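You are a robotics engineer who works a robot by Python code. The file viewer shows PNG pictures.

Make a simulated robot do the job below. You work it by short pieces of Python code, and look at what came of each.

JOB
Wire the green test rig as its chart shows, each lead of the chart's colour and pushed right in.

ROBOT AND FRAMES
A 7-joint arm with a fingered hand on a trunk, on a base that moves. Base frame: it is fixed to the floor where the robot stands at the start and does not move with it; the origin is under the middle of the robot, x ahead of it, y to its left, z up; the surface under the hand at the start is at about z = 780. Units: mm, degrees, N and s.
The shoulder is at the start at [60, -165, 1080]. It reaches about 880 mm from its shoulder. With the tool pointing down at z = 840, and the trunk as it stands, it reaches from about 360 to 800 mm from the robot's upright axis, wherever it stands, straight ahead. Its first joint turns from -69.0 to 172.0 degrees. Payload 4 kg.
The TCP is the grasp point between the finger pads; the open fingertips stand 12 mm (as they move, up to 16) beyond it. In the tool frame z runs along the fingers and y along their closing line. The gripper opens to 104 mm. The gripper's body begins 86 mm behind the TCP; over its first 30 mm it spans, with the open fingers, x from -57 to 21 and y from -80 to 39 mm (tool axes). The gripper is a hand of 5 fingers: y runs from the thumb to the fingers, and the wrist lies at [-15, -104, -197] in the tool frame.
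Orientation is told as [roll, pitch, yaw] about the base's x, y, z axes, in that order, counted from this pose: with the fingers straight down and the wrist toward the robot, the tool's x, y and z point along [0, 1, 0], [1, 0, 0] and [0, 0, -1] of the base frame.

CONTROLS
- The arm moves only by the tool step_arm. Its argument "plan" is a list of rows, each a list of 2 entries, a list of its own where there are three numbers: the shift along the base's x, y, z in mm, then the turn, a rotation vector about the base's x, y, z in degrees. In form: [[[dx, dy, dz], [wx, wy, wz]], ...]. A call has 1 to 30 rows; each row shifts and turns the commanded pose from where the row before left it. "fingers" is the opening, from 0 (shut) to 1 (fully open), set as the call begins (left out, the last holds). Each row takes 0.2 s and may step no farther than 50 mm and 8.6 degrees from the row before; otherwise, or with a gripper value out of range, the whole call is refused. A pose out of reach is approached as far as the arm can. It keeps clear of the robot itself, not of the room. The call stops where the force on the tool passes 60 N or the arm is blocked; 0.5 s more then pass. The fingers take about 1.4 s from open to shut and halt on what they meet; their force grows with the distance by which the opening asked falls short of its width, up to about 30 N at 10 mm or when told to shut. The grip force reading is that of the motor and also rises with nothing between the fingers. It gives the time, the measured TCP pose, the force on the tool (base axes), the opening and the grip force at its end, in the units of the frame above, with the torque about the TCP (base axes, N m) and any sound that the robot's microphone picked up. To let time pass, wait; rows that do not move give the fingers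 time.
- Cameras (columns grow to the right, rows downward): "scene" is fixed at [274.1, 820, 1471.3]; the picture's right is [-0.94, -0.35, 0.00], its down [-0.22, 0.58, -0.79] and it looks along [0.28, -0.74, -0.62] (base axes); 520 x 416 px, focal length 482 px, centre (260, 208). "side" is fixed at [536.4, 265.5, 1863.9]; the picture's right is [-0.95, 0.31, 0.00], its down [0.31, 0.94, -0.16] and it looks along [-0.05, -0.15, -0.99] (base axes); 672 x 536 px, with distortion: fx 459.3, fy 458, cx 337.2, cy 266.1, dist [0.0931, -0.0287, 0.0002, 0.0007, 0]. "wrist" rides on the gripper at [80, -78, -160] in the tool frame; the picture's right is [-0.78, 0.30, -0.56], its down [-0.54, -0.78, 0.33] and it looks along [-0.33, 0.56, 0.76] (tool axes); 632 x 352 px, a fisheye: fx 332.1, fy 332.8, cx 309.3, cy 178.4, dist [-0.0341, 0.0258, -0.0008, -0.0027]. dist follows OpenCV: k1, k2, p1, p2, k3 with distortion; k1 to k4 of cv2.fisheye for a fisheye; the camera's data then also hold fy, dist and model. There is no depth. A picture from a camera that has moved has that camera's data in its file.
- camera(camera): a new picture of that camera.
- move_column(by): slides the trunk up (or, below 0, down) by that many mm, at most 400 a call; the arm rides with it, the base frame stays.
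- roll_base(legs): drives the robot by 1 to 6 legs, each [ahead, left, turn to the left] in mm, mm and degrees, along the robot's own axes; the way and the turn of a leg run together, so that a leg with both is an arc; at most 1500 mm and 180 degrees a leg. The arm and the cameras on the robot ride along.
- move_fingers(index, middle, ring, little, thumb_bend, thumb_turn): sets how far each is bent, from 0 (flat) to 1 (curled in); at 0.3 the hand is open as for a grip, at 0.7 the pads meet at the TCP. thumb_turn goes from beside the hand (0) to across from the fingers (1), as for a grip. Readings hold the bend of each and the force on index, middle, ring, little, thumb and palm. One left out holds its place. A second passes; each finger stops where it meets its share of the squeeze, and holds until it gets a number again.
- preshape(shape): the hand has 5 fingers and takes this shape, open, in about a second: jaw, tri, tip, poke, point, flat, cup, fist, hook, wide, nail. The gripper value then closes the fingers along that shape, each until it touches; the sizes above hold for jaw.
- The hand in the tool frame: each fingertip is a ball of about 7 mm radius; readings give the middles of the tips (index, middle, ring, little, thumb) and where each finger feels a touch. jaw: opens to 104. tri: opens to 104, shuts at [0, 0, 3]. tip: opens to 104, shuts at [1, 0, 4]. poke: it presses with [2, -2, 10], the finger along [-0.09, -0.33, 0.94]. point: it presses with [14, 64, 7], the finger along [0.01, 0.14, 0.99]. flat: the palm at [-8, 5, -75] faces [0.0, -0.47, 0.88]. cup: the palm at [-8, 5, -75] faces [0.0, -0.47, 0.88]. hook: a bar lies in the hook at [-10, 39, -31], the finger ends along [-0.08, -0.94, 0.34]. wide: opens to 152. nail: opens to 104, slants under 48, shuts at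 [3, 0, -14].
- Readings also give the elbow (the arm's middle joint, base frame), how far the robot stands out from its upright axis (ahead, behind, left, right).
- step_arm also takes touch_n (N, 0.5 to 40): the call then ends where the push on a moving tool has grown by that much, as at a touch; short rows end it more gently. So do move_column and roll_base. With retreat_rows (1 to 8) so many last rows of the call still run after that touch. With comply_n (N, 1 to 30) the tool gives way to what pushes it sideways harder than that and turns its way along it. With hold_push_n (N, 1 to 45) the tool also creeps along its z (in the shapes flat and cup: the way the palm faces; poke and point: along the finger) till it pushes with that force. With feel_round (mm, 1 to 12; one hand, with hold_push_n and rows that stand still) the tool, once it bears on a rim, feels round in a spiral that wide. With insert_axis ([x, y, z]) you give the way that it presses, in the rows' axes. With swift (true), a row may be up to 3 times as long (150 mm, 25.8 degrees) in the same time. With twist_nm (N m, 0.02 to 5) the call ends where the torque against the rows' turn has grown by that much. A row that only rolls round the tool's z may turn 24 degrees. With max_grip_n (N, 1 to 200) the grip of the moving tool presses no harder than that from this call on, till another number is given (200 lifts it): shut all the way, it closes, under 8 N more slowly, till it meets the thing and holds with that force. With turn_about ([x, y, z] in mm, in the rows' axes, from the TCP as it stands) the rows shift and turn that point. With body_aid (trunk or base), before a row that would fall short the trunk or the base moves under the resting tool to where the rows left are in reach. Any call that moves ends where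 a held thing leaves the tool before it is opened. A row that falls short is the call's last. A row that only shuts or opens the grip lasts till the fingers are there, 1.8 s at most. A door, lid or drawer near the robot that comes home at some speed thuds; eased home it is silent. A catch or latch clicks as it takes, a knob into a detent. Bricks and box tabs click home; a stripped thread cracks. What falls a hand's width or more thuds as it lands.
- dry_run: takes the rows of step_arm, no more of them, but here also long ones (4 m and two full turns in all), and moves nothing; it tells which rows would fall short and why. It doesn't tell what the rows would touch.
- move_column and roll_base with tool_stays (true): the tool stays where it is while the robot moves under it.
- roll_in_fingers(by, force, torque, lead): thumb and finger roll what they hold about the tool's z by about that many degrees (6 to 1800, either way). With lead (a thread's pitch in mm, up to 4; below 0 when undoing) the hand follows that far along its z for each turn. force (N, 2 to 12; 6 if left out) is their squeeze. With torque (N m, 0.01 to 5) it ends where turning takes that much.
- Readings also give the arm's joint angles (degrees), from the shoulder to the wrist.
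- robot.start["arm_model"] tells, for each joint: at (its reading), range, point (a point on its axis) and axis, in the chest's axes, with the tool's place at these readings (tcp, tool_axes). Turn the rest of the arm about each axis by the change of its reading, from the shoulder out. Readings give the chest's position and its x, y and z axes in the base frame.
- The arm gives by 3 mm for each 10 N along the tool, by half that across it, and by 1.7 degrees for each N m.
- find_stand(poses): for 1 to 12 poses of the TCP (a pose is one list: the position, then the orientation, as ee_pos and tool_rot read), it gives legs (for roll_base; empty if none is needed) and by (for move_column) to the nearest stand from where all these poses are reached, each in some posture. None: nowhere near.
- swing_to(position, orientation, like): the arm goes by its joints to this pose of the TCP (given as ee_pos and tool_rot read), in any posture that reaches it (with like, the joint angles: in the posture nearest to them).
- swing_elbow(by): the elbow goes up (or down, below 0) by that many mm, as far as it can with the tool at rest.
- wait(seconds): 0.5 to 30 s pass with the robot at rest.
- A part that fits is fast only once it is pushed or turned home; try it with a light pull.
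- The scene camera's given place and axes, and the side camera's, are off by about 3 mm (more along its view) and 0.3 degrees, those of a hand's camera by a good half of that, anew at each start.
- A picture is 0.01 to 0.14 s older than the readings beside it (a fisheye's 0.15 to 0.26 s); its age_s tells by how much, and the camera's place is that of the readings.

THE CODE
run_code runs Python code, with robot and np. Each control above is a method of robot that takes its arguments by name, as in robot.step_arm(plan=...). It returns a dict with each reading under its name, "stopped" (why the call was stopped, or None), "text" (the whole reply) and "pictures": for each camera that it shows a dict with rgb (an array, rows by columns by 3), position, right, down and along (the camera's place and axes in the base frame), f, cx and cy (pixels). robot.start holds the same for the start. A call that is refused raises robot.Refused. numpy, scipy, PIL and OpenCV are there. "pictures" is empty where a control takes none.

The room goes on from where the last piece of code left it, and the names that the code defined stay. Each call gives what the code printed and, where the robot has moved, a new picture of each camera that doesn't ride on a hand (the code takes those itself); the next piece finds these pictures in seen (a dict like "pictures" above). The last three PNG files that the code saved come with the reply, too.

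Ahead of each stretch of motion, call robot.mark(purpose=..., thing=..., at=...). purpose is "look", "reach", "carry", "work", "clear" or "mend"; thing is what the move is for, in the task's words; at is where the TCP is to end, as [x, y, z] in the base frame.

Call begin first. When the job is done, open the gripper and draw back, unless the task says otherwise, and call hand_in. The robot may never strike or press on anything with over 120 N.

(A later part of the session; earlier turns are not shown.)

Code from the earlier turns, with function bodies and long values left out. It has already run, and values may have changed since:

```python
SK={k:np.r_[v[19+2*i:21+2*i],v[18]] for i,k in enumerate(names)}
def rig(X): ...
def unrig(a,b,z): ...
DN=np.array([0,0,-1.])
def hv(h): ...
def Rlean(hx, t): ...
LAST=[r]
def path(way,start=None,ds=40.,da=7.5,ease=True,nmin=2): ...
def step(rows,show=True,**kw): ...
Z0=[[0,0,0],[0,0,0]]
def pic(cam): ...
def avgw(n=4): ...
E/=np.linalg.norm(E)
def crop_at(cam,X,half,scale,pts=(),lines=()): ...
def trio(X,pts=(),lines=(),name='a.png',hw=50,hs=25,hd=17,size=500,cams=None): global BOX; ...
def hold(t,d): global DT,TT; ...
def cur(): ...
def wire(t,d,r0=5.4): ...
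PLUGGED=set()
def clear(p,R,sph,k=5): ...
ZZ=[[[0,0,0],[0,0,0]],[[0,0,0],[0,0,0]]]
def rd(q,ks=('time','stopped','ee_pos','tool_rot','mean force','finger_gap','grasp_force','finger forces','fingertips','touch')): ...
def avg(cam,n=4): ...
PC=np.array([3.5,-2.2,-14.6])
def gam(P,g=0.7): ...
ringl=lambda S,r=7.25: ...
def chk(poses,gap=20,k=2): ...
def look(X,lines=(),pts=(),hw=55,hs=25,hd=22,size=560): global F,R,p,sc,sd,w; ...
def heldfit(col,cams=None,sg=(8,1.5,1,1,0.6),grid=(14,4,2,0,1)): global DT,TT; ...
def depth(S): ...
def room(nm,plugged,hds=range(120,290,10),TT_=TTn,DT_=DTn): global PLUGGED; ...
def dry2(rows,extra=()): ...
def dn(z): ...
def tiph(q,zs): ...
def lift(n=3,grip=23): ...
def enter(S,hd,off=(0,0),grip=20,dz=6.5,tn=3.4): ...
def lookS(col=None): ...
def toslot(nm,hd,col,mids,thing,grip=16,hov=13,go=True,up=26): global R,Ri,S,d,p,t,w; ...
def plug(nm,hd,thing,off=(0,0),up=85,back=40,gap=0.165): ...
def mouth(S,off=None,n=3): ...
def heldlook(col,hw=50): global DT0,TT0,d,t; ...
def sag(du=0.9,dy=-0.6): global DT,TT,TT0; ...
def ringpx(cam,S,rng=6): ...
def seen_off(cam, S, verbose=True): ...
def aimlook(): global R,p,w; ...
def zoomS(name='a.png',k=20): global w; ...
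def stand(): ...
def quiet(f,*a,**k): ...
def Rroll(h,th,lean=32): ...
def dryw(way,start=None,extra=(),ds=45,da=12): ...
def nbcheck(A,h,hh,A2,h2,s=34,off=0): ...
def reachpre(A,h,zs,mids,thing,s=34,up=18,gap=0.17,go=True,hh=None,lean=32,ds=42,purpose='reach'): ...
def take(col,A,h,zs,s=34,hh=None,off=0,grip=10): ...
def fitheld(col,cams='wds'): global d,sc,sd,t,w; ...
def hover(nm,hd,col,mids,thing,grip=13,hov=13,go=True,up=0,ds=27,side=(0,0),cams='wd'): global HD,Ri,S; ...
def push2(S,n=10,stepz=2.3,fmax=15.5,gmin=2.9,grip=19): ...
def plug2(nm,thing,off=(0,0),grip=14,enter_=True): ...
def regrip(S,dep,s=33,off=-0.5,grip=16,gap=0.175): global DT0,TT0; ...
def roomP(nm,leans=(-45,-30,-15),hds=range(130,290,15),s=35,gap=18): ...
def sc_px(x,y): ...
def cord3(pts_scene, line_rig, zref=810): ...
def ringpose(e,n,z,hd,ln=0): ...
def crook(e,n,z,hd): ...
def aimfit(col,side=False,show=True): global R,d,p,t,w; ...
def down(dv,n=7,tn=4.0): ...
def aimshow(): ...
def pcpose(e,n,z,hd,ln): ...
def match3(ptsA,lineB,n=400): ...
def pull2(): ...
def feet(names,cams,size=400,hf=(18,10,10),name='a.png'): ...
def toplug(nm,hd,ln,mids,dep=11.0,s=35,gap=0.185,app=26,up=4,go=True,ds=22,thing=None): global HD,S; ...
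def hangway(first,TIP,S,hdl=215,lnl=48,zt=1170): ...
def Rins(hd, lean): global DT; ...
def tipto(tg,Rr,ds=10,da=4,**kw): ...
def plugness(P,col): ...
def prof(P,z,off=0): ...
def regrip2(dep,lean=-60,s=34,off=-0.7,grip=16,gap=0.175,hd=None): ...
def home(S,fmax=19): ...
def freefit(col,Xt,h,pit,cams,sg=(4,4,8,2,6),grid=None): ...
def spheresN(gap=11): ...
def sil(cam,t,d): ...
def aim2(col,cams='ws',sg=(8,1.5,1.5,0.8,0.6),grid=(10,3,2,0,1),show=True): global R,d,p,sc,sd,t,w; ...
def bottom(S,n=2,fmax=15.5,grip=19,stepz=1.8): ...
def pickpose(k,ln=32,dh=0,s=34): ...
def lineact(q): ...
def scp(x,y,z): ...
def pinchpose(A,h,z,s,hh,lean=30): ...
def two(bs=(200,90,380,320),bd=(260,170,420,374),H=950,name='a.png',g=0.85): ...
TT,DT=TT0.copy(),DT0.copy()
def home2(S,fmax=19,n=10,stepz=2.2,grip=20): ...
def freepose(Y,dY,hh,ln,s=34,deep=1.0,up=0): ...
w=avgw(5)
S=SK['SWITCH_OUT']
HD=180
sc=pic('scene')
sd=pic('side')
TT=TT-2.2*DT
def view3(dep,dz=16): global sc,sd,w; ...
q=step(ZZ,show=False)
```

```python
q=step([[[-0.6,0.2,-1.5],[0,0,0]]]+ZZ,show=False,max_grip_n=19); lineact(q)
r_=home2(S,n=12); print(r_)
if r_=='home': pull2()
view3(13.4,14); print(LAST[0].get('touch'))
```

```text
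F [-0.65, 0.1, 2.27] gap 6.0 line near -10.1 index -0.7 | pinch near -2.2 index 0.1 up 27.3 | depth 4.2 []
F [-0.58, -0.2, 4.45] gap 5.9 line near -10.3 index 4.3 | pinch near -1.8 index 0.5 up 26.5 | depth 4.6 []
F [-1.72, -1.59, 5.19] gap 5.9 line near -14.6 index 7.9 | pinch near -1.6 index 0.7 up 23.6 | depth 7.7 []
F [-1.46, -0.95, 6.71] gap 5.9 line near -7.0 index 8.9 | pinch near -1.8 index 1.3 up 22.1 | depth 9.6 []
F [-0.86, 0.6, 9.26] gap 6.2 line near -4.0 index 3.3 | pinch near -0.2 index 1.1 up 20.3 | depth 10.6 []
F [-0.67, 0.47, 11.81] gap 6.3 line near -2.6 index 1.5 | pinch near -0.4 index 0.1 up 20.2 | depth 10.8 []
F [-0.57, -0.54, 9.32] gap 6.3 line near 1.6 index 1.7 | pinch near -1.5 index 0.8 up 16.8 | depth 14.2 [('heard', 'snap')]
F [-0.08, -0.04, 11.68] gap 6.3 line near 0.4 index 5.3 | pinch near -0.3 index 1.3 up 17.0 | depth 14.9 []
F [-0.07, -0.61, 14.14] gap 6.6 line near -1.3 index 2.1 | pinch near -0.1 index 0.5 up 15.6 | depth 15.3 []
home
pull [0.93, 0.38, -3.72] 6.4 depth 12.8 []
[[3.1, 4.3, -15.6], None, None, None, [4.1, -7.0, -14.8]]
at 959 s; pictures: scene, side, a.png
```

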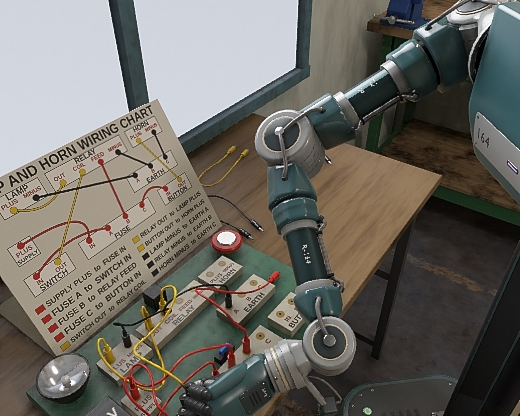

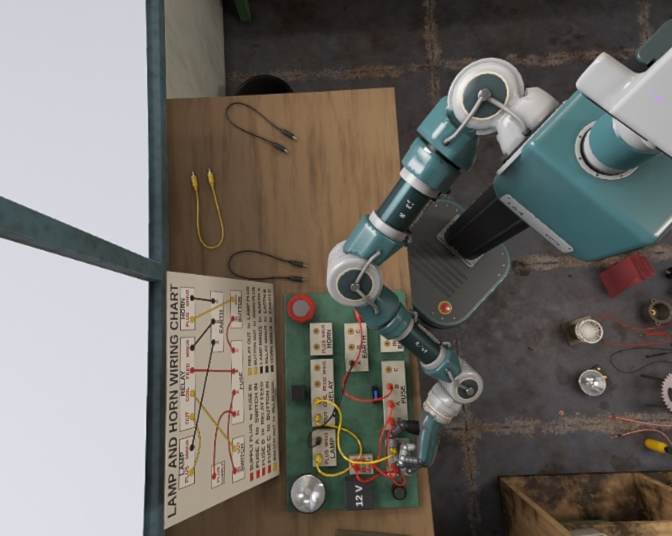

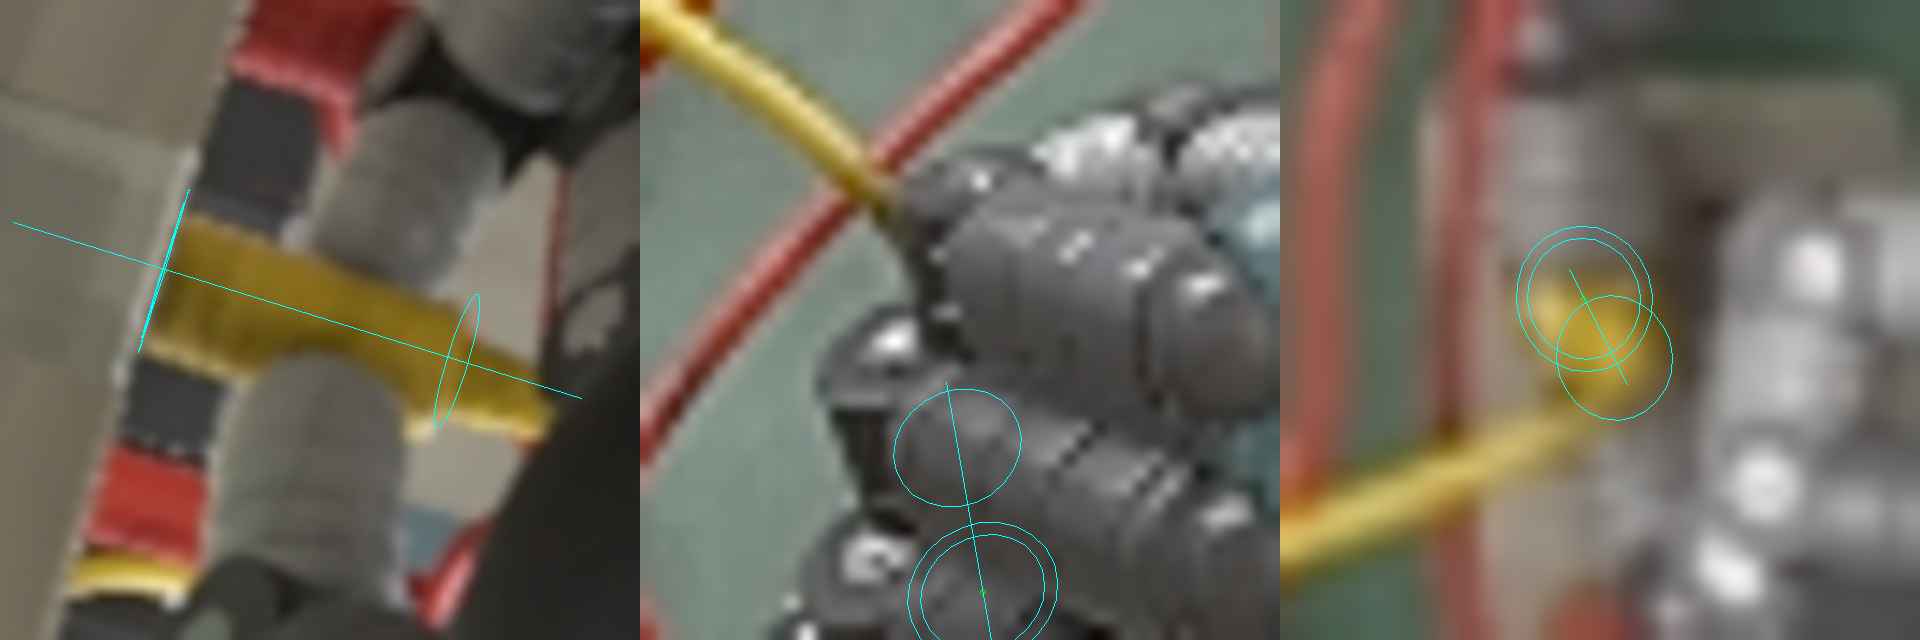

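```python
PLUGGED.add('SWITCH_OUT'); sc=avg('scene',12)
A,dA,hA,pA=freefit('R',unrig(-62,-88,805),265,18,[sc],sg=(4,4,6,1,6),grid=(5,5,8,0,8)); print(rig(A),hA,pA,'pinch',rig(A-34*dA),'tail',rig(A-53*dA))
im,box=crop_at(gam(sc,0.85),A-25*dA,30,14,[],wire(A,dA,6)); im.save('a.png')
for ln in (0,6,12,18):
  for hh in (hA-15,hA,hA+12):
    print(ln,round(hh),clear(*freepose(A,dA,hh,ln),spheresN(18),3))
print(room('RELAY_FEED',PLUGGED,hds=range(180,240,5)))
```

```text
edges [32] rms 0.32 x [-1.4   2.57 -0.34 -0.14  0.35] sd [1.54 0.57 3.27 0.97 4.98] bias [0.15]
[-61.11 -90.95 804.7 ] 264.65830964287557 18.35370459794119 pinch [-29.43 -97.09 815.41] tail [ -11.73 -100.51  821.39]
0 250 [(4.4, 'itip', 'board'), (4.9, 'ttip', 'board'), (5.4, 'itip', 'EARTH')]
0 265 [(-1.8, 'tIP', 'EARTH'), (2.7, 'ttip', 'EARTH'), (4.4, 'itip', 'board')]
0 277 [(-7.5, 'tIP', 'EARTH'), (-0.3, 'ttip', 'EARTH'), (4.4, 'itip', 'board')]
6 250 [(4.3, 'itip', 'board'), (4.8, 'ttip', 'board'), (5.6, 'itip', 'EARTH')]
6 265 [(-2.4, 'tIP', 'EARTH'), (2.7, 'ttip', 'EARTH'), (4.3, 'itip', 'board')]
6 277 [(-7.7, 'tIP', 'EARTH'), (-0.3, 'ttip', 'EARTH'), (4.3, 'itip', 'board')]
12 250 [(4.3, 'itip', 'board'), (4.7, 'ttip', 'board'), (5.7, 'itip', 'EARTH')]
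12 265 [(-3.1, 'tIP', 'EARTH'), (2.7, 'ttip', 'EARTH'), (4.3, 'itip', 'board')]
12 277 [(-8.0, 'tIP', 'EARTH'), (-0.4, 'ttip', 'EARTH'), (4.3, 'itip', 'board')]
18 250 [(4.1, 'lPIP', 'EARTH'), (4.2, 'mDIP', 'EARTH'), (4.3, 'itip', 'board')]
18 265 [(-3.7, 'tIP', 'EARTH'), (2.3, 'rPIP', 'BUTTON'), (2.6, 'ttip', 'EARTH')]
18 277 [(-8.3, 'tIP', 'EARTH'), (-0.4, 'ttip', 'EARTH'), (0.5, 'rPIP', 'BUTTON')]
[(180, 4.0, 3.2, 'iDIP/RELAY_COIL'), (185, 4.8, 4.8, 'cam/BUTTON'), (190, 5.8, 5.8, 'palm2/EARTH_A'), (195, 7.6, 7.6, 'palm2/EARTH_A'), (200, 11.0, 11.0, 'palm2/EARTH_A'), (205, 12.1, 11.9, 'ttip/RELAY'), (210, 8.4, 8.4, 'iMCP/EARTH_A'), (215, 6.1, 6.1, 'iMCP/EARTH_A'), (220, 5.7, 5.7, 'iMCP/EARTH_A'), (225, 0.1, 0.1, 'cam/horn'), (230, -9.4, -9.4, 'cam/horn'), (235, -9.5, -9.5, 'cam/horn')]
at 959 s; pictures: a.png
```

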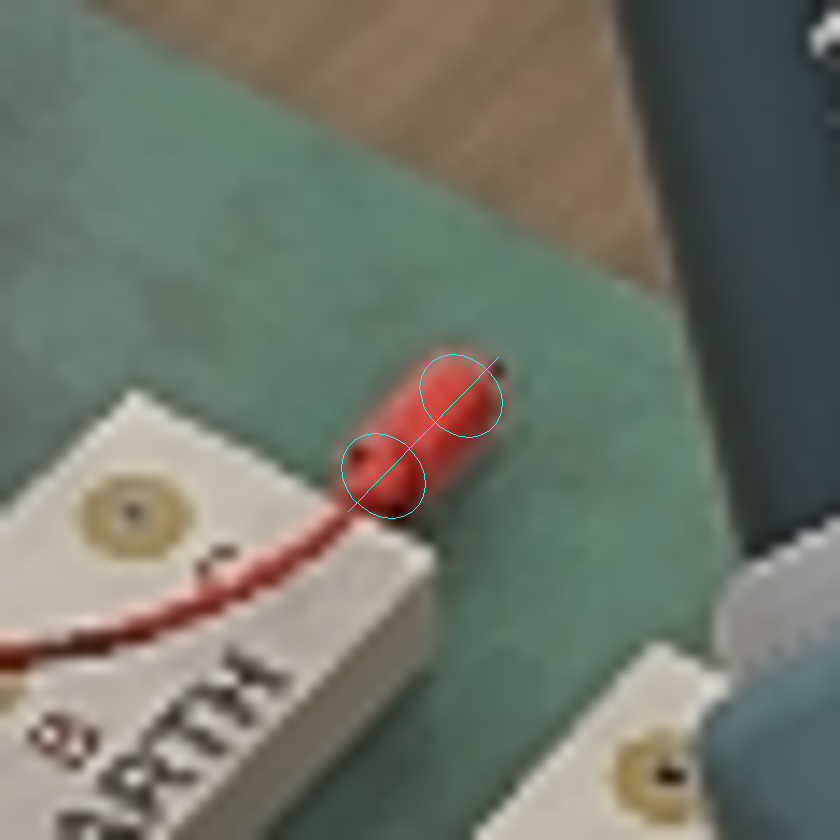

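```python
p,R=cur(); pre=freepose(A,dA,hA-11,12,s=32,up=26)
print(clear(*freepose(A,dA,hA-11,12,s=32),spheresN(18),4))
way=[(p+11*hv(HD)+[0,0,7],R),(p+28*hv(HD)+[0,0,42],Rlean(HD+2,-62)),pcpose(170,-200,945,200,-38),pcpose(30,-140,930,238,-2),(pre[0]+[0,0,38],pre[1]),pre]
r1,po1=path(way[:2],ds=14,da=5,ease=False); r2,po2=path(way[2:],start=po1[-1],ds=36,da=7.5); chk(po1[2:]+po2,18); print(len(r1),len(r2),dry2(r1+r2,dn(26)))
robot.mark(purpose='clear',thing='yellow plug in SWITCH OUT',at=way[1][0].tolist())
q=step([[[0,0,-1.5],[0,0,0]],Z0],fingers=0.175,show=False)
q=step(r1,show=False); rd(q,('stopped','wrist_force','finger forces'))
robot.mark(purpose='reach',thing='free plug of the red lead',at=(pre[0]-[0,0,26]).tolist())
q=step(r2+ZZ,show=False); rd(q,('stopped','mean force','finger_gap'))
w=avgw(6); sc=avg('scene',5); sd=avg('side',4)
A,dA,hA,pA=freefit('R',A,hA,pA,[w,sc],sg=(4,3,5,1,6),grid=(4,3,4,0,6)); print(rig(A),hA,pA,'pinch',rig(A-34*dA))
look(A-24*dA,lines=wire(A,dA,6),hw=90,hs=34,hd=34,size=640); feet(['SWITCH_OUT','FUSE_IN','FUSE_B'],[gam(sc,0.8)],hf=(14,),name='b.png')
```

```text
[(3.6, 'itip', 'board'), (4.1, 'ttip', 'board'), (5.5, 'mDIP', 'EARTH'), (5.6, 'tIP', 'EARTH')]
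least clearance [((2.1, 'tIP', 'FUSE_IN'), 0), ((7.8, 'tIP', 'FUSE_IN'), 1), ((17.8, 'ttip', 'EARTH'), 18)]
4 15 True
stopped None; wrist_force [0.5, 0.5, -0.6]; finger forces [0.0, 0.0, 0.0, 0.0, 0.0, 0.0]
stopped None; mean force [0.33, 0.06, -0.34]; finger_gap 19.4
edges [22, 0] rms 0.41 x [ 2.81 -2.34 -0.49 -0.11  1.03] sd [0.31 0.34 1.75 0.99 4.5 ] bias [0.21 0.  ]
[-63.31 -88.37 804.13] 264.17094487178053 19.3852815903792 pinch [-31.77 -94.2  815.42]
at 965 s; pictures: scene, side, a.png, b.png
```

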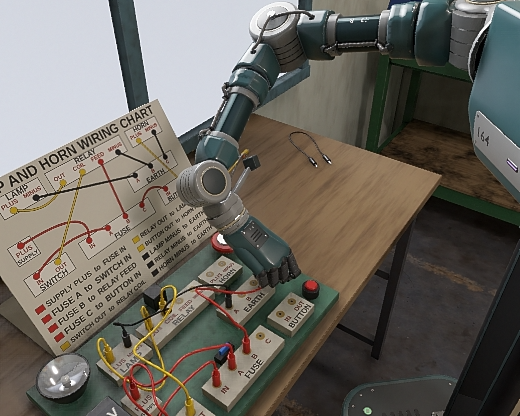

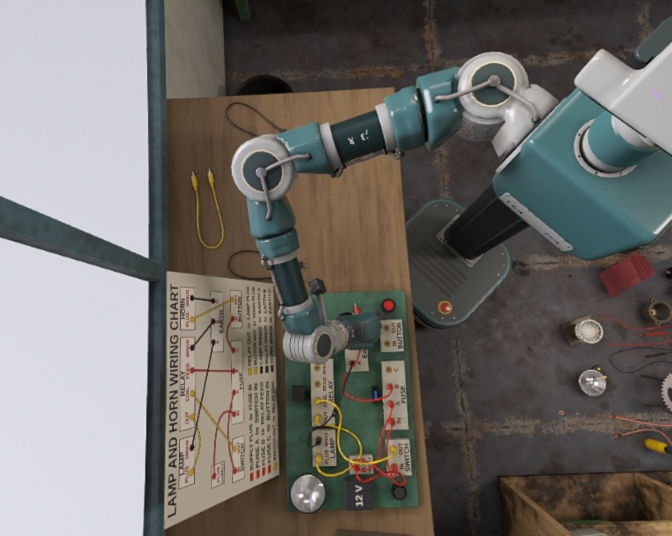

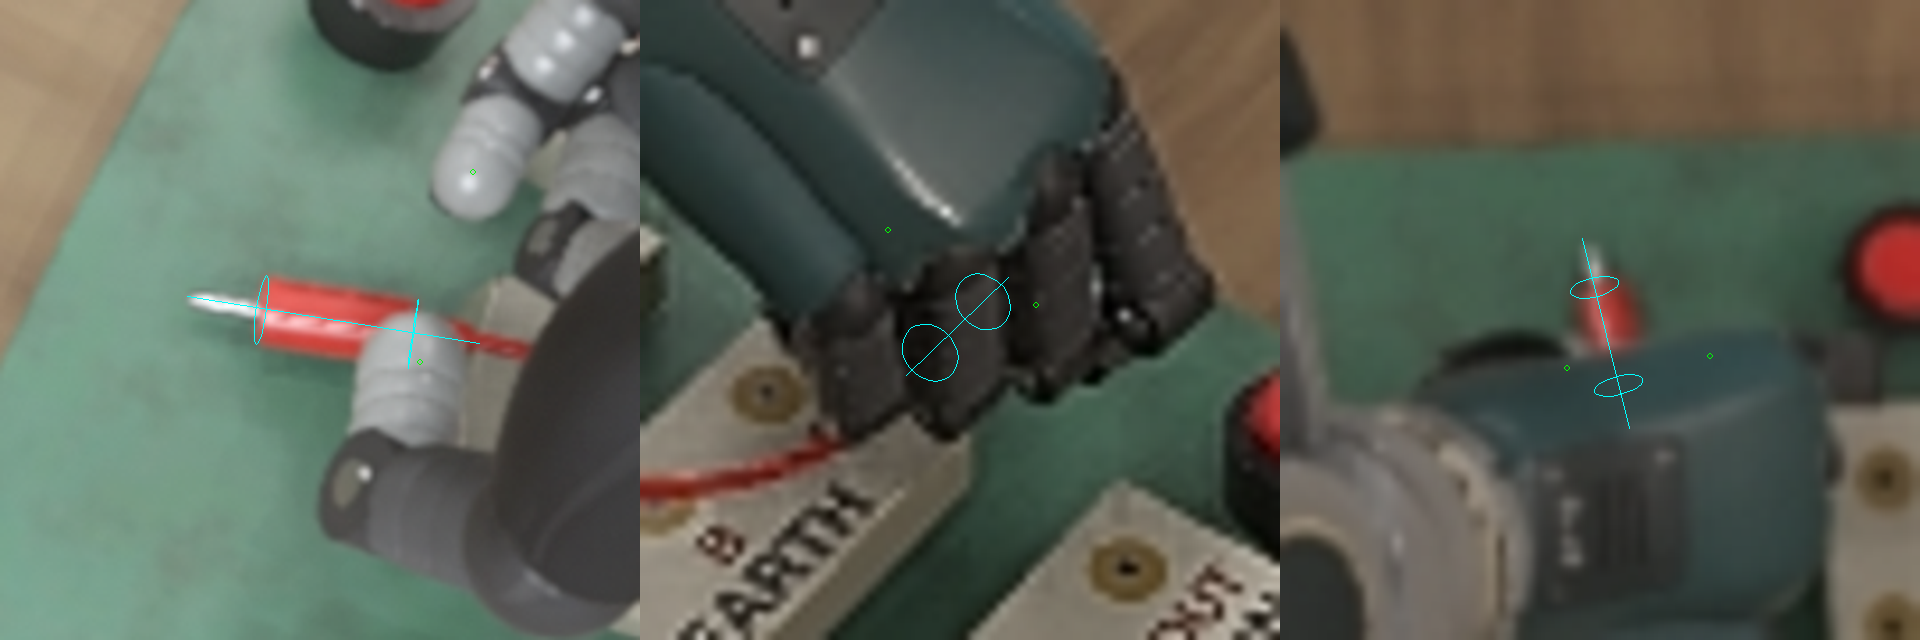

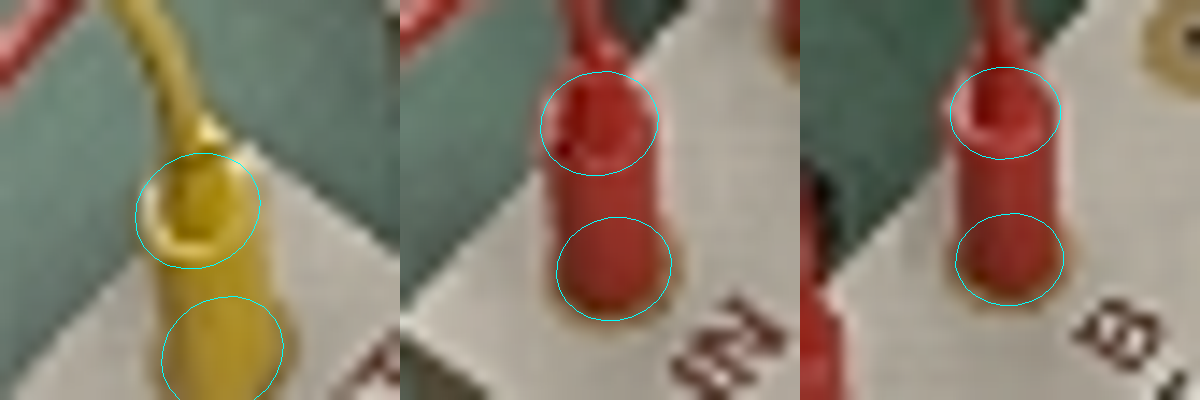

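```python
A=A+1.0*hv(hA-90)-0.8*dA
gp=freepose(A,dA,hA-9,11,s=33,deep=2.0); print(clear(*gp,spheresN(18),4))
rows=path([(gp[0]+[0,0,12],gp[1]),gp],ds=5,da=3,ease=False)[0]
q=step(rows+[Z0],touch_n=2.5,show=False); rd(q,('stopped','wrist_force','finger forces','touch')); print(tiph(q,802))
w=avgw(5); A2,dA2,hA2,pA2=freefit('R',A,hA,pA,[w],sg=(4,3,5,1,6),grid=(4,3,4,0,6)); p,R=cur(); X=R.T@(A2-33*dA2-p)-PC; print(rig(A2),hA2,pA2,'plug point - PC in tool',X)
if not q['stopped'] and np.abs(X).max()<3.5:
    q=step([Z0]*4,fingers=0.0,max_grip_n=12,show=False); rd(q,('mean force','finger_gap','grasp_force','finger forces','touch'))
    hold(A2,dA2); TT0,DT0=TT.copy(),DT.copy(); s0=(TT0-PC)@DT0; DT0[1]=-0.04; DT0/=np.linalg.norm(DT0); TT0=PC+[0,0.8,0]+s0*DT0; w=avgw(5)
    t,d=heldfit('R',cams=[w],sg=(8,4,3,1.0,0.6),grid=(8,5,3,0,1)); TT0,DT0=TT.copy(),DT.copy(); print('s %.1f'%((TT-PC)@DT)); A2,dA2=t,d
look(A2-24*dA2,lines=wire(A2,dA2,6),hw=70,hs=34,hd=34,size=560)
```

```text
[(3.3, 'itip', 'board'), (3.8, 'ttip', 'board'), (5.5, 'mDIP', 'EARTH'), (5.7, 'tIP', 'EARTH')]
stopped stopped in row 7: the force on the tool changed by as much as was asked; the commanded pose now lies on the row's line, as far along as the tool got; wrist_force [-0.5, -1.4, 2.5]; finger forces [0.0, 1.5, 0.1, 0.0, 0.1, 0.1]; touch [None, [-12.4, 14.3, -22.3], None, None, None]
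[11.8, 12.8]
edges [25] rms 0.40 x [ 0.12 -0.62 -1.37  0.04  1.12] sd [0.33 0.43 1.83 0.98 4.02] bias [0.13]
[-62.69 -89.49 803.94] 262.79622192518787 20.505492546504673 plug point - PC in tool [ 1.8   0.1  -1.15]
at 967 s; pictures: scene, side, a.png
```

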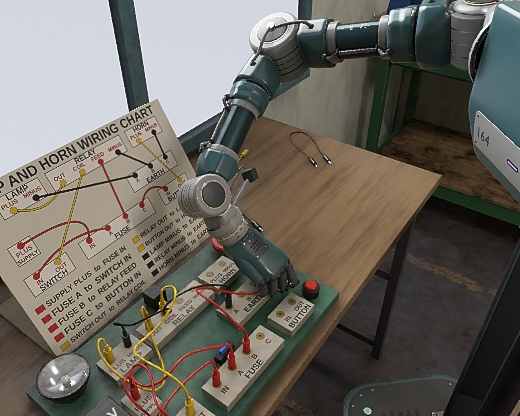

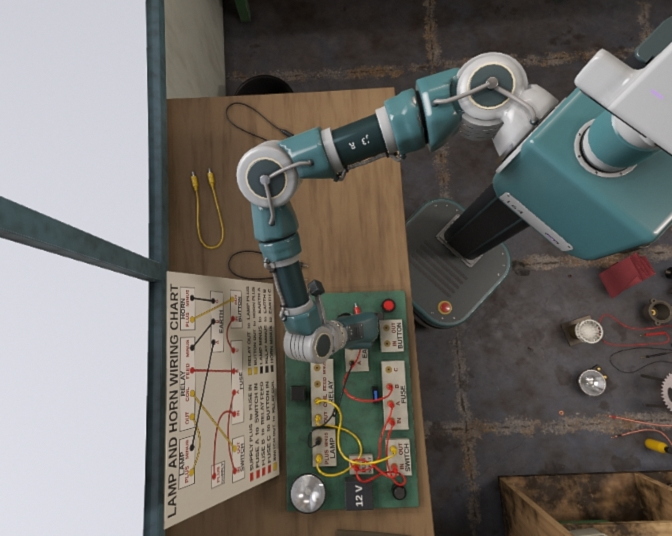

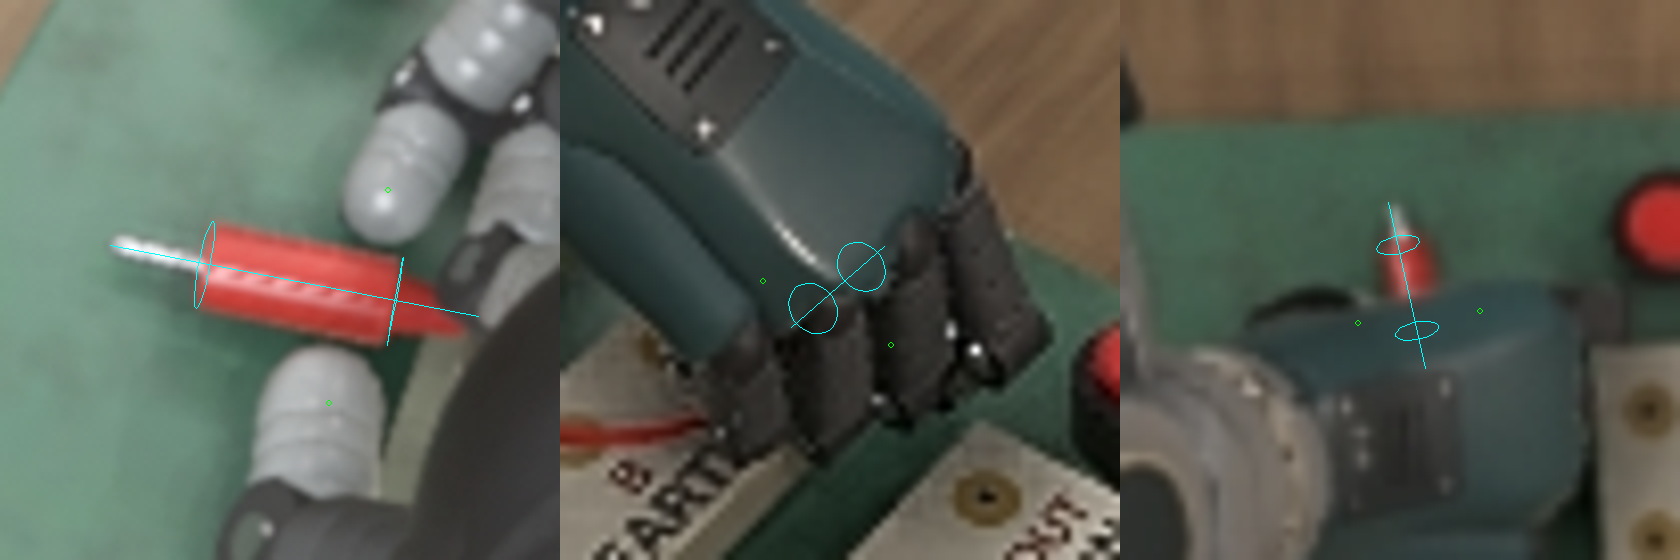

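```python
q=step([[(1.5*hv(hA-9)+[0,0,0.3]).tolist(),[0,0,0]]],show=False)
q=step([Z0]*4,fingers=0.0,max_grip_n=12,show=False); rd(q,('mean force','finger_gap','grasp_force','finger forces','touch'))
def heldinit(col,t,d):
    global TT0,DT0,w
    hold(t,d); TT0,DT0=TT.copy(),DT.copy(); s0=(TT0-PC)@DT0; DT0[1]=-0.04; DT0/=np.linalg.norm(DT0); TT0=PC+[0,0.8,0]+s0*DT0; w=avgw(5)
    t,d=heldfit(col,cams=[w],sg=(8,4,3,1.0,0.6),grid=(8,5,3,0,1)); TT0,DT0=TT.copy(),DT.copy(); print('s %.1f'%((TT-PC)@DT))
    look(t-24*d,lines=wire(t,d,6),hw=70,hs=34,hd=34,size=560); return t,d
t,d=heldinit('R',A2,dA2)
S=SK['RELAY_FEED']
for hd in (195,200,205,210):
  for ln in (-58,-62):
    Ri=Rins(hd,ln); print(hd,ln,clear(S-[0,0,13.4]-Ri@TT,Ri,spheresN(7),3))
```

```text
mean force [-0.19, 0.2, 0.45]; finger_gap 5.6; grasp_force 12.1; finger forces [11.0, 0.1, 0.0, 0.0, 11.0, 0.1]; touch [[2.8, 5.0, -14.1], None, None, None, [4.2, -7.2, -14.5]]
edges [23] rms 0.51 x [ 0.57 -3.1   1.39  0.82 -0.71] sd [4.13 1.98 0.19 0.78 0.37] bias [0.18]
held: TT [31.71 -5.32  4.28] a 32.4 b -5.4
s 34.1
195 -58 [(8.7, 'iDIP', 'RELAY_COIL'), (8.8, 'palm2', 'EARTH_A'), (12.3, 'tIP', 'RELAY')]
195 -62 [(2.8, 'palm2', 'EARTH_A'), (7.1, 'cam', 'board'), (8.9, 'cam', 'EARTH')]
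200 -58 [(11.1, 'iDIP', 'RELAY_COIL'), (12.1, 'palm2', 'EARTH_A'), (12.3, 'tIP', 'RELAY')]
200 -62 [(6.8, 'palm2', 'EARTH_A'), (7.1, 'cam', 'board'), (11.8, 'tIP', 'RELAY')]
205 -58 [(12.3, 'tIP', 'RELAY'), (12.5, 'ttip', 'RELAY'), (13.6, 'iDIP', 'RELAY_COIL')]
205 -62 [(7.1, 'cam', 'board'), (9.8, 'iMCP', 'EARTH_A'), (11.8, 'tIP', 'RELAY')]
210 -58 [(12.3, 'iMCP', 'EARTH_A'), (12.5, 'ttip', 'RELAY'), (12.5, 'tIP', 'RELAY')]
210 -62 [(5.9, 'iMCP', 'EARTH_A'), (7.1, 'cam', 'board'), (11.8, 'tIP', 'RELAY')]
at 970 s; pictures: scene, side, a.png
```

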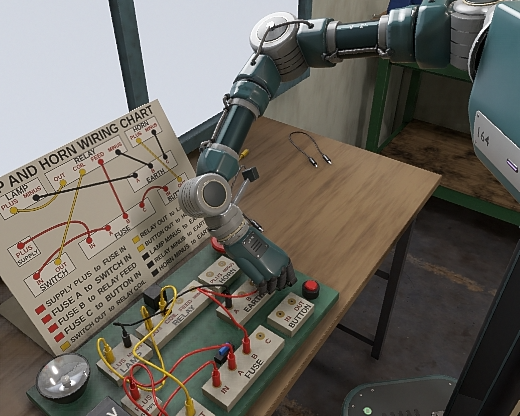

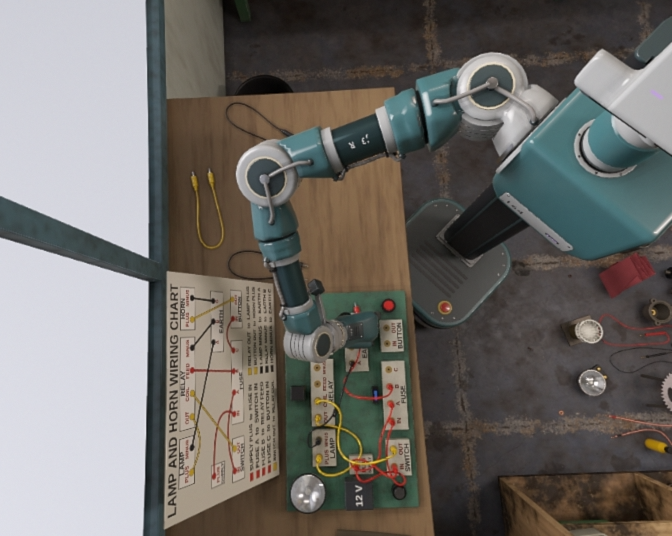

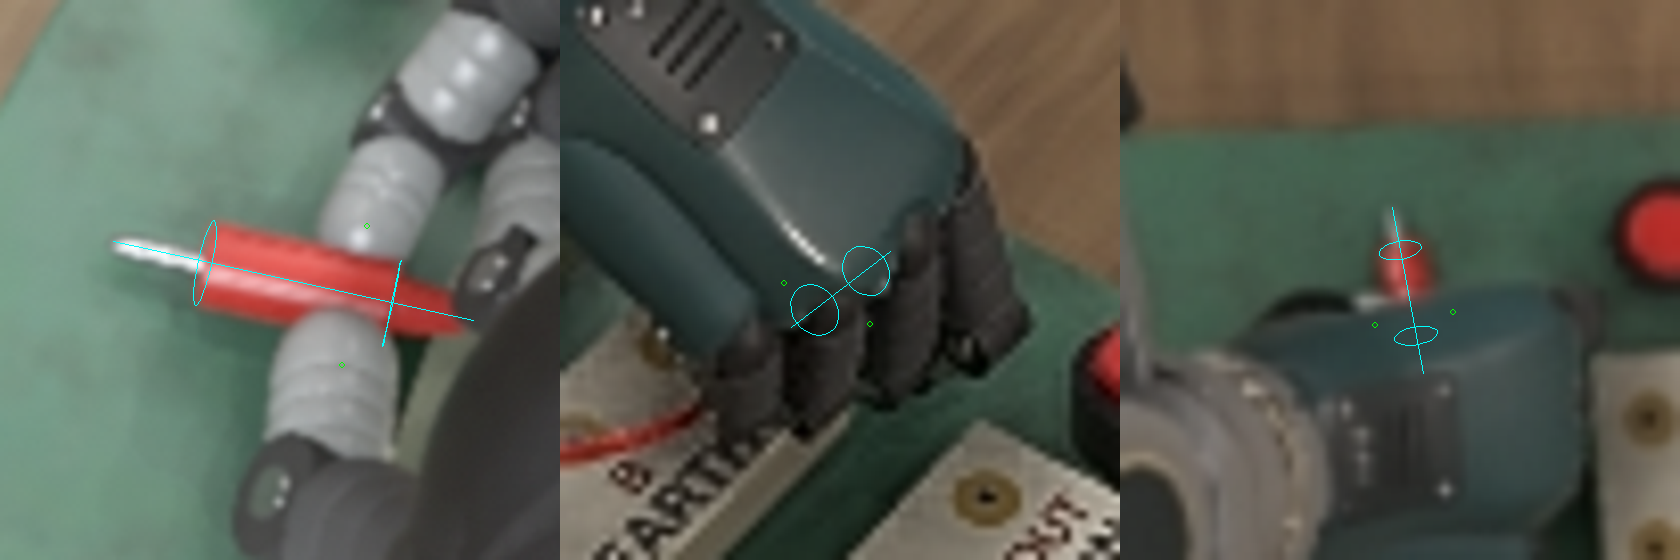

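```python
HD=205; Ri=Rins(HD,-58); pf=S+[0,0,8]-Ri@TT; p,R=cur()
way=[(p+[0,0,22]-4*E,R),pcpose(-60,-120,895,250,16),pcpose(-60,-150,1000,246,24),pcpose(15,-100,1075,236,22),pcpose(100,-10,1055,220,2),pcpose(122,12,955,208,-38),(pf+[0,0,36],Rlean(HD,-55)),(pf,Ri)]
rows,poses=path(way,ds=28,da=7); chk(poses[2:],7); print(len(rows),dry2(rows,dn(16)))
print([int(np.linalg.norm(a+b@(TT-53*DT)-SK['FUSE_B']-[0,0,40])) for a,b in poses])
robot.mark(purpose='carry',thing='red plug to RELAY FEED',at=pf.tolist())
q=step(rows[:15],show=False); rd(q,('stopped','wrist_force','finger_gap','grasp_force'))
sc=pic('scene'); sd=pic('side'); two(bs=(100,170,340,416),bd=(270,260,440,520),H=900)
```

```text
least clearance [((15.0, 'itip', 'RELAY_COIL'), 25), ((19.0, 'itip', 'RELAY_COIL'), 24), ((29.3, 'ttip', 'EARTH'), 0)]
27 True
[157, 156, 158, 166, 175, 183, 194, 208, 220, 230, 237, 243, 244, 244, 246, 250, 255, 256, 252, 245, 236, 225, 213, 199, 182, 167, 161, 159]
stopped None; wrist_force [0.3, -0.4, -0.3]; finger_gap 5.6; grasp_force 11.9
at 973 s; pictures: scene, side, a.png
```

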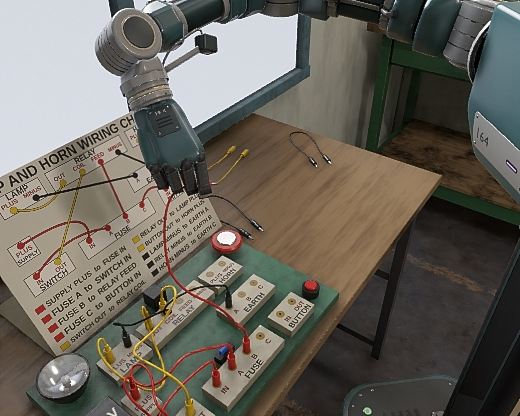

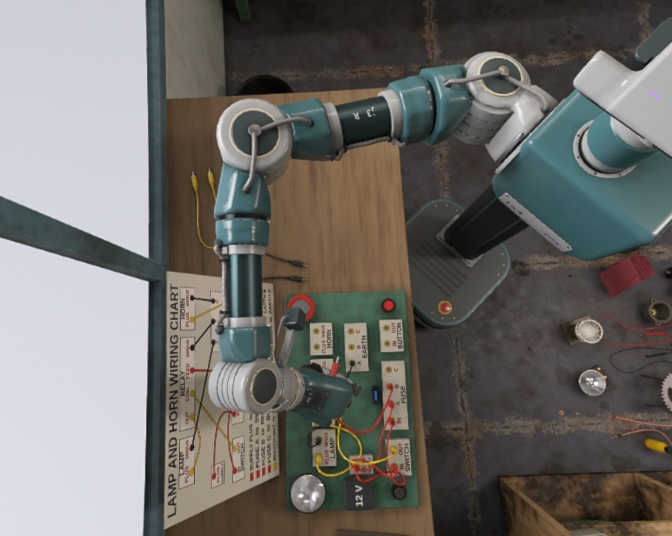

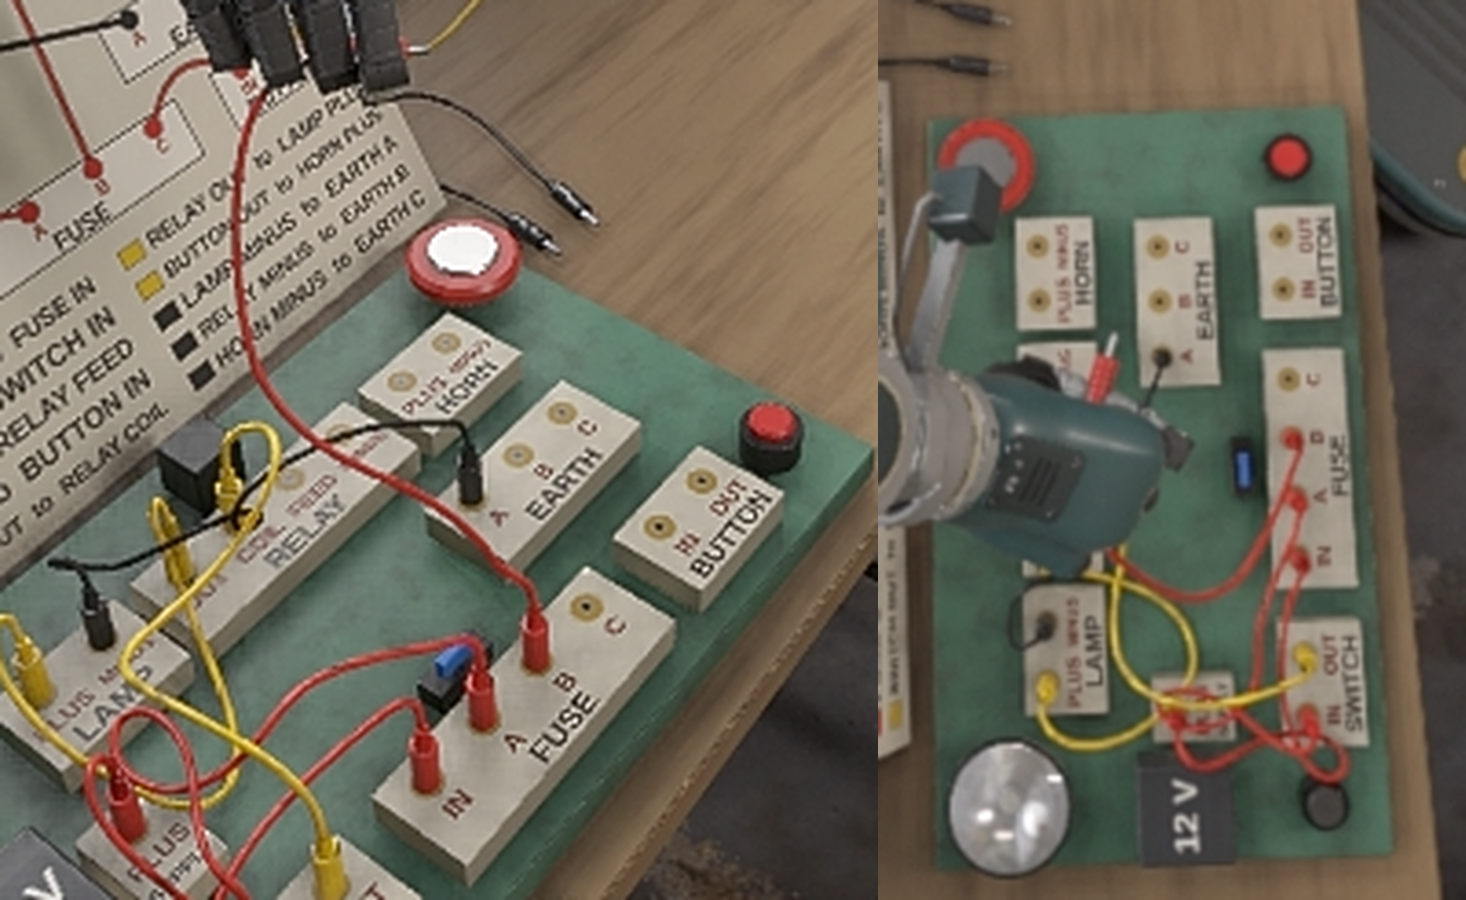

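```python
q=step(rows[15:]+ZZ,show=False); rd(q,('stopped','mean force','finger_gap','grasp_force','finger forces','touch'))
r_=aim2('R','wds',sg=(15,2,1,2,0.8),grid=(18,3,1,2,1)); two(bs=(100,220,300,406),bd=(280,290,430,490),H=900,name='b.png')
```

```text
stopped None; mean force [-0.25, -0.17, 0.76]; finger_gap 5.5; grasp_force 11.9; finger forces [10.5, 0.0, 0.0, 0.0, 10.5, 0.0]; touch [[2.4, 5.6, -13.9], None, None, None, [3.0, -7.0, -14.1]]
edges [15, 0, 0] rms 0.49 x [-3.46 -0.05  0.42  0.17 -0.06] sd [3.65 1.78 0.28 1.28 0.6 ] bias [0.54 0.   0.  ]
held: TT [33.03 -5.45  2.85] a 28.9 b -5.5
ring seen: side 1.1 along 1.7 score 0.19 | tip-S [-1.18 -0.27  7.15] | side as seen -1.8, along by model -1.0 | tilt 3
at 977 s; pictures: scene, side, a.png, b.png
```

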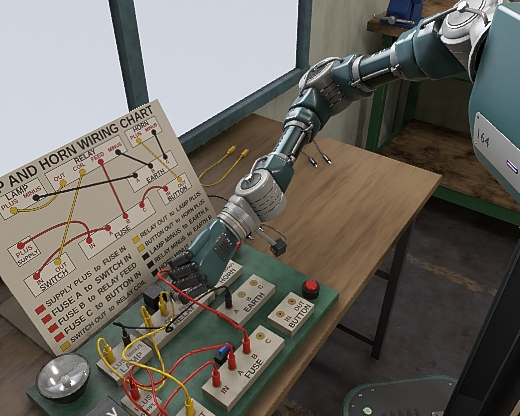

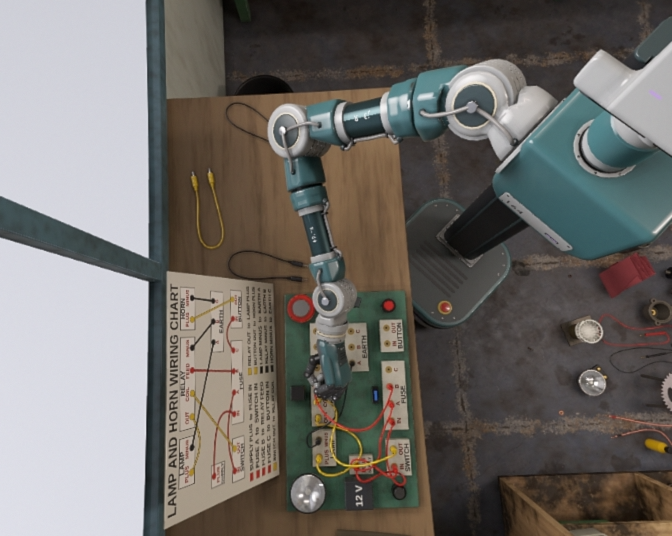

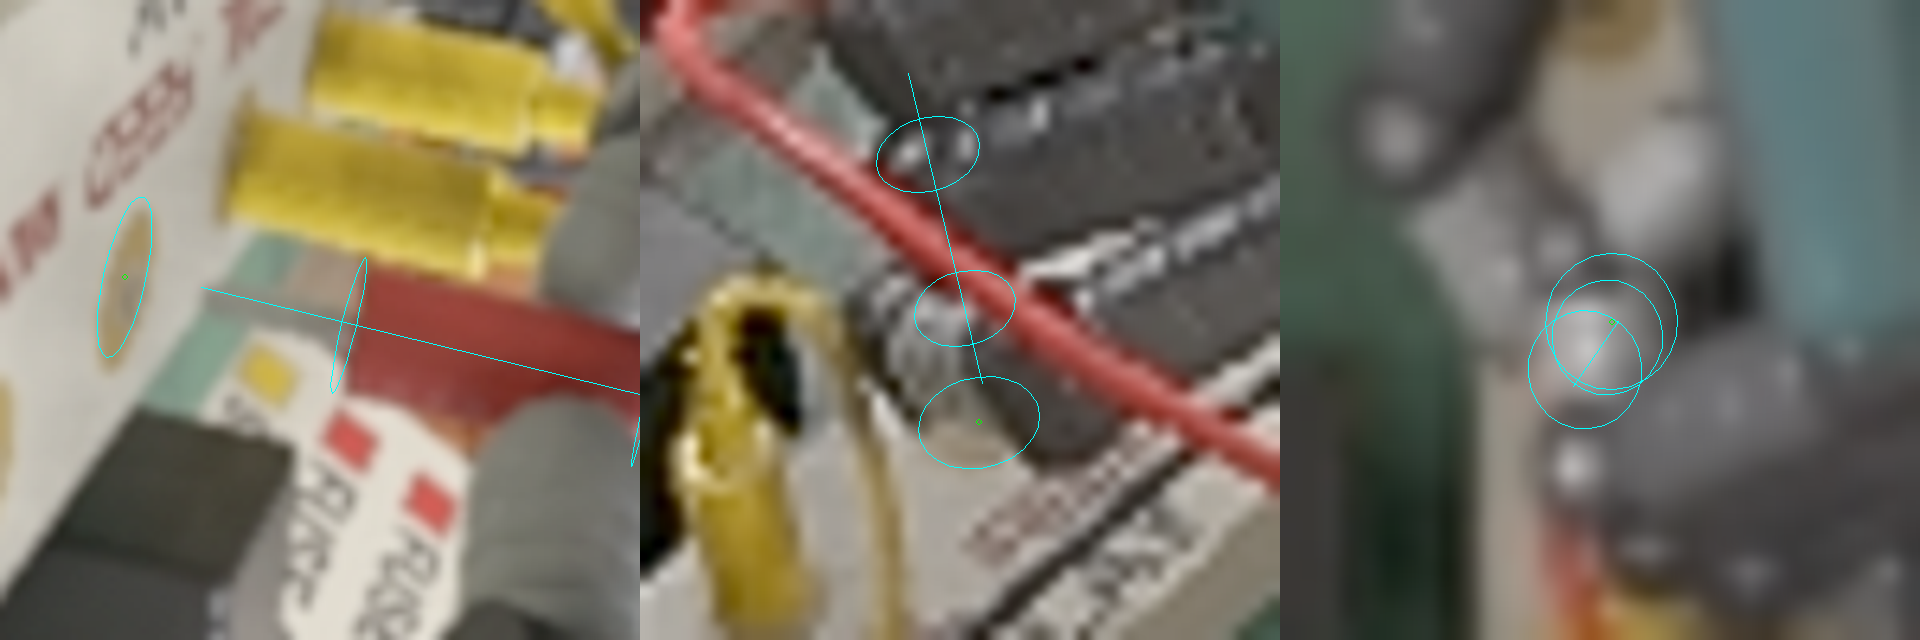

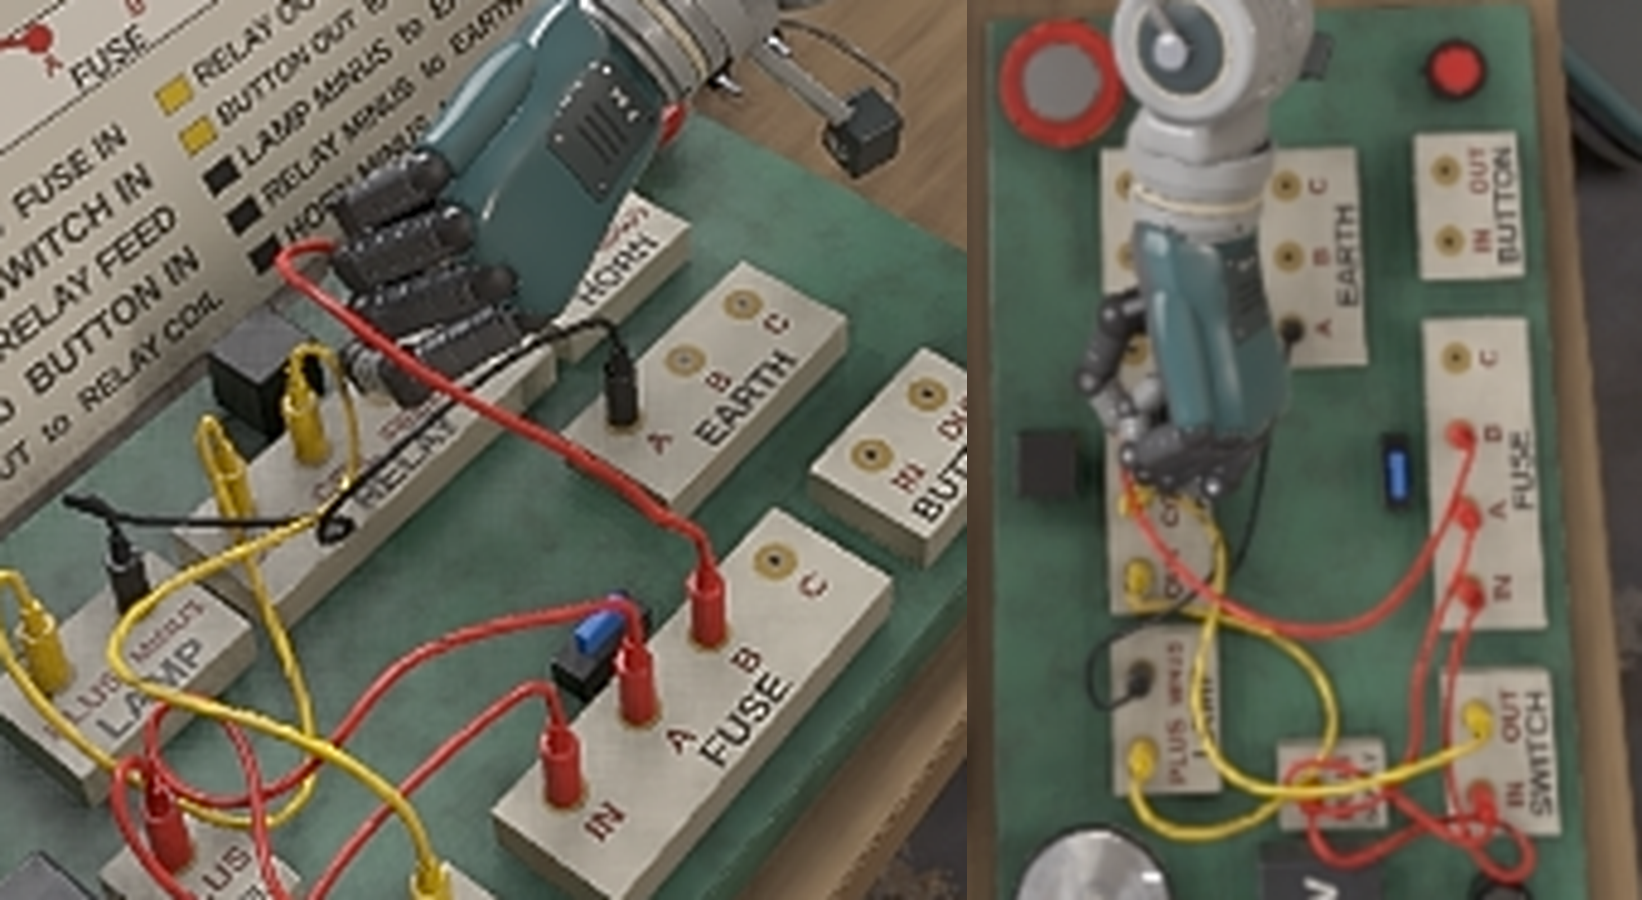

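```python
TT=TT-1.0*DT; TT0,DT0=TT.copy(),DT.copy()
q=tipto(S+[0,0,3.0]+0.3*hv(HD+90),Rins(HD,-60),ds=3,da=3)
robot.mark(purpose='work',thing='red plug into RELAY FEED',at=(cur()[0]+[0,0,-16]).tolist())
q=step(dn(1.1)*8,touch_n=2.8,show=False); print(q['stopped'],q['wrist_force'],'depth %.1f'%depth(S),q['finger_gap'])
q=step(ZZ,show=False); lineact(q); view3(depth(S))
```

```text
stopped in row 8: the force on the tool changed by as much as was asked; the commanded pose now lies on the row's line, as far along as the tool got [0.1, -0.2, -1.1] depth 2.5 5.6
F [0.1, 0.72, -0.83] gap 5.6 line near 44.4 index 4.7 | pinch near 1.1 index -0.0 up 30.4 | depth 2.4 []
at 980 s; pictures: scene, side, a.png
```

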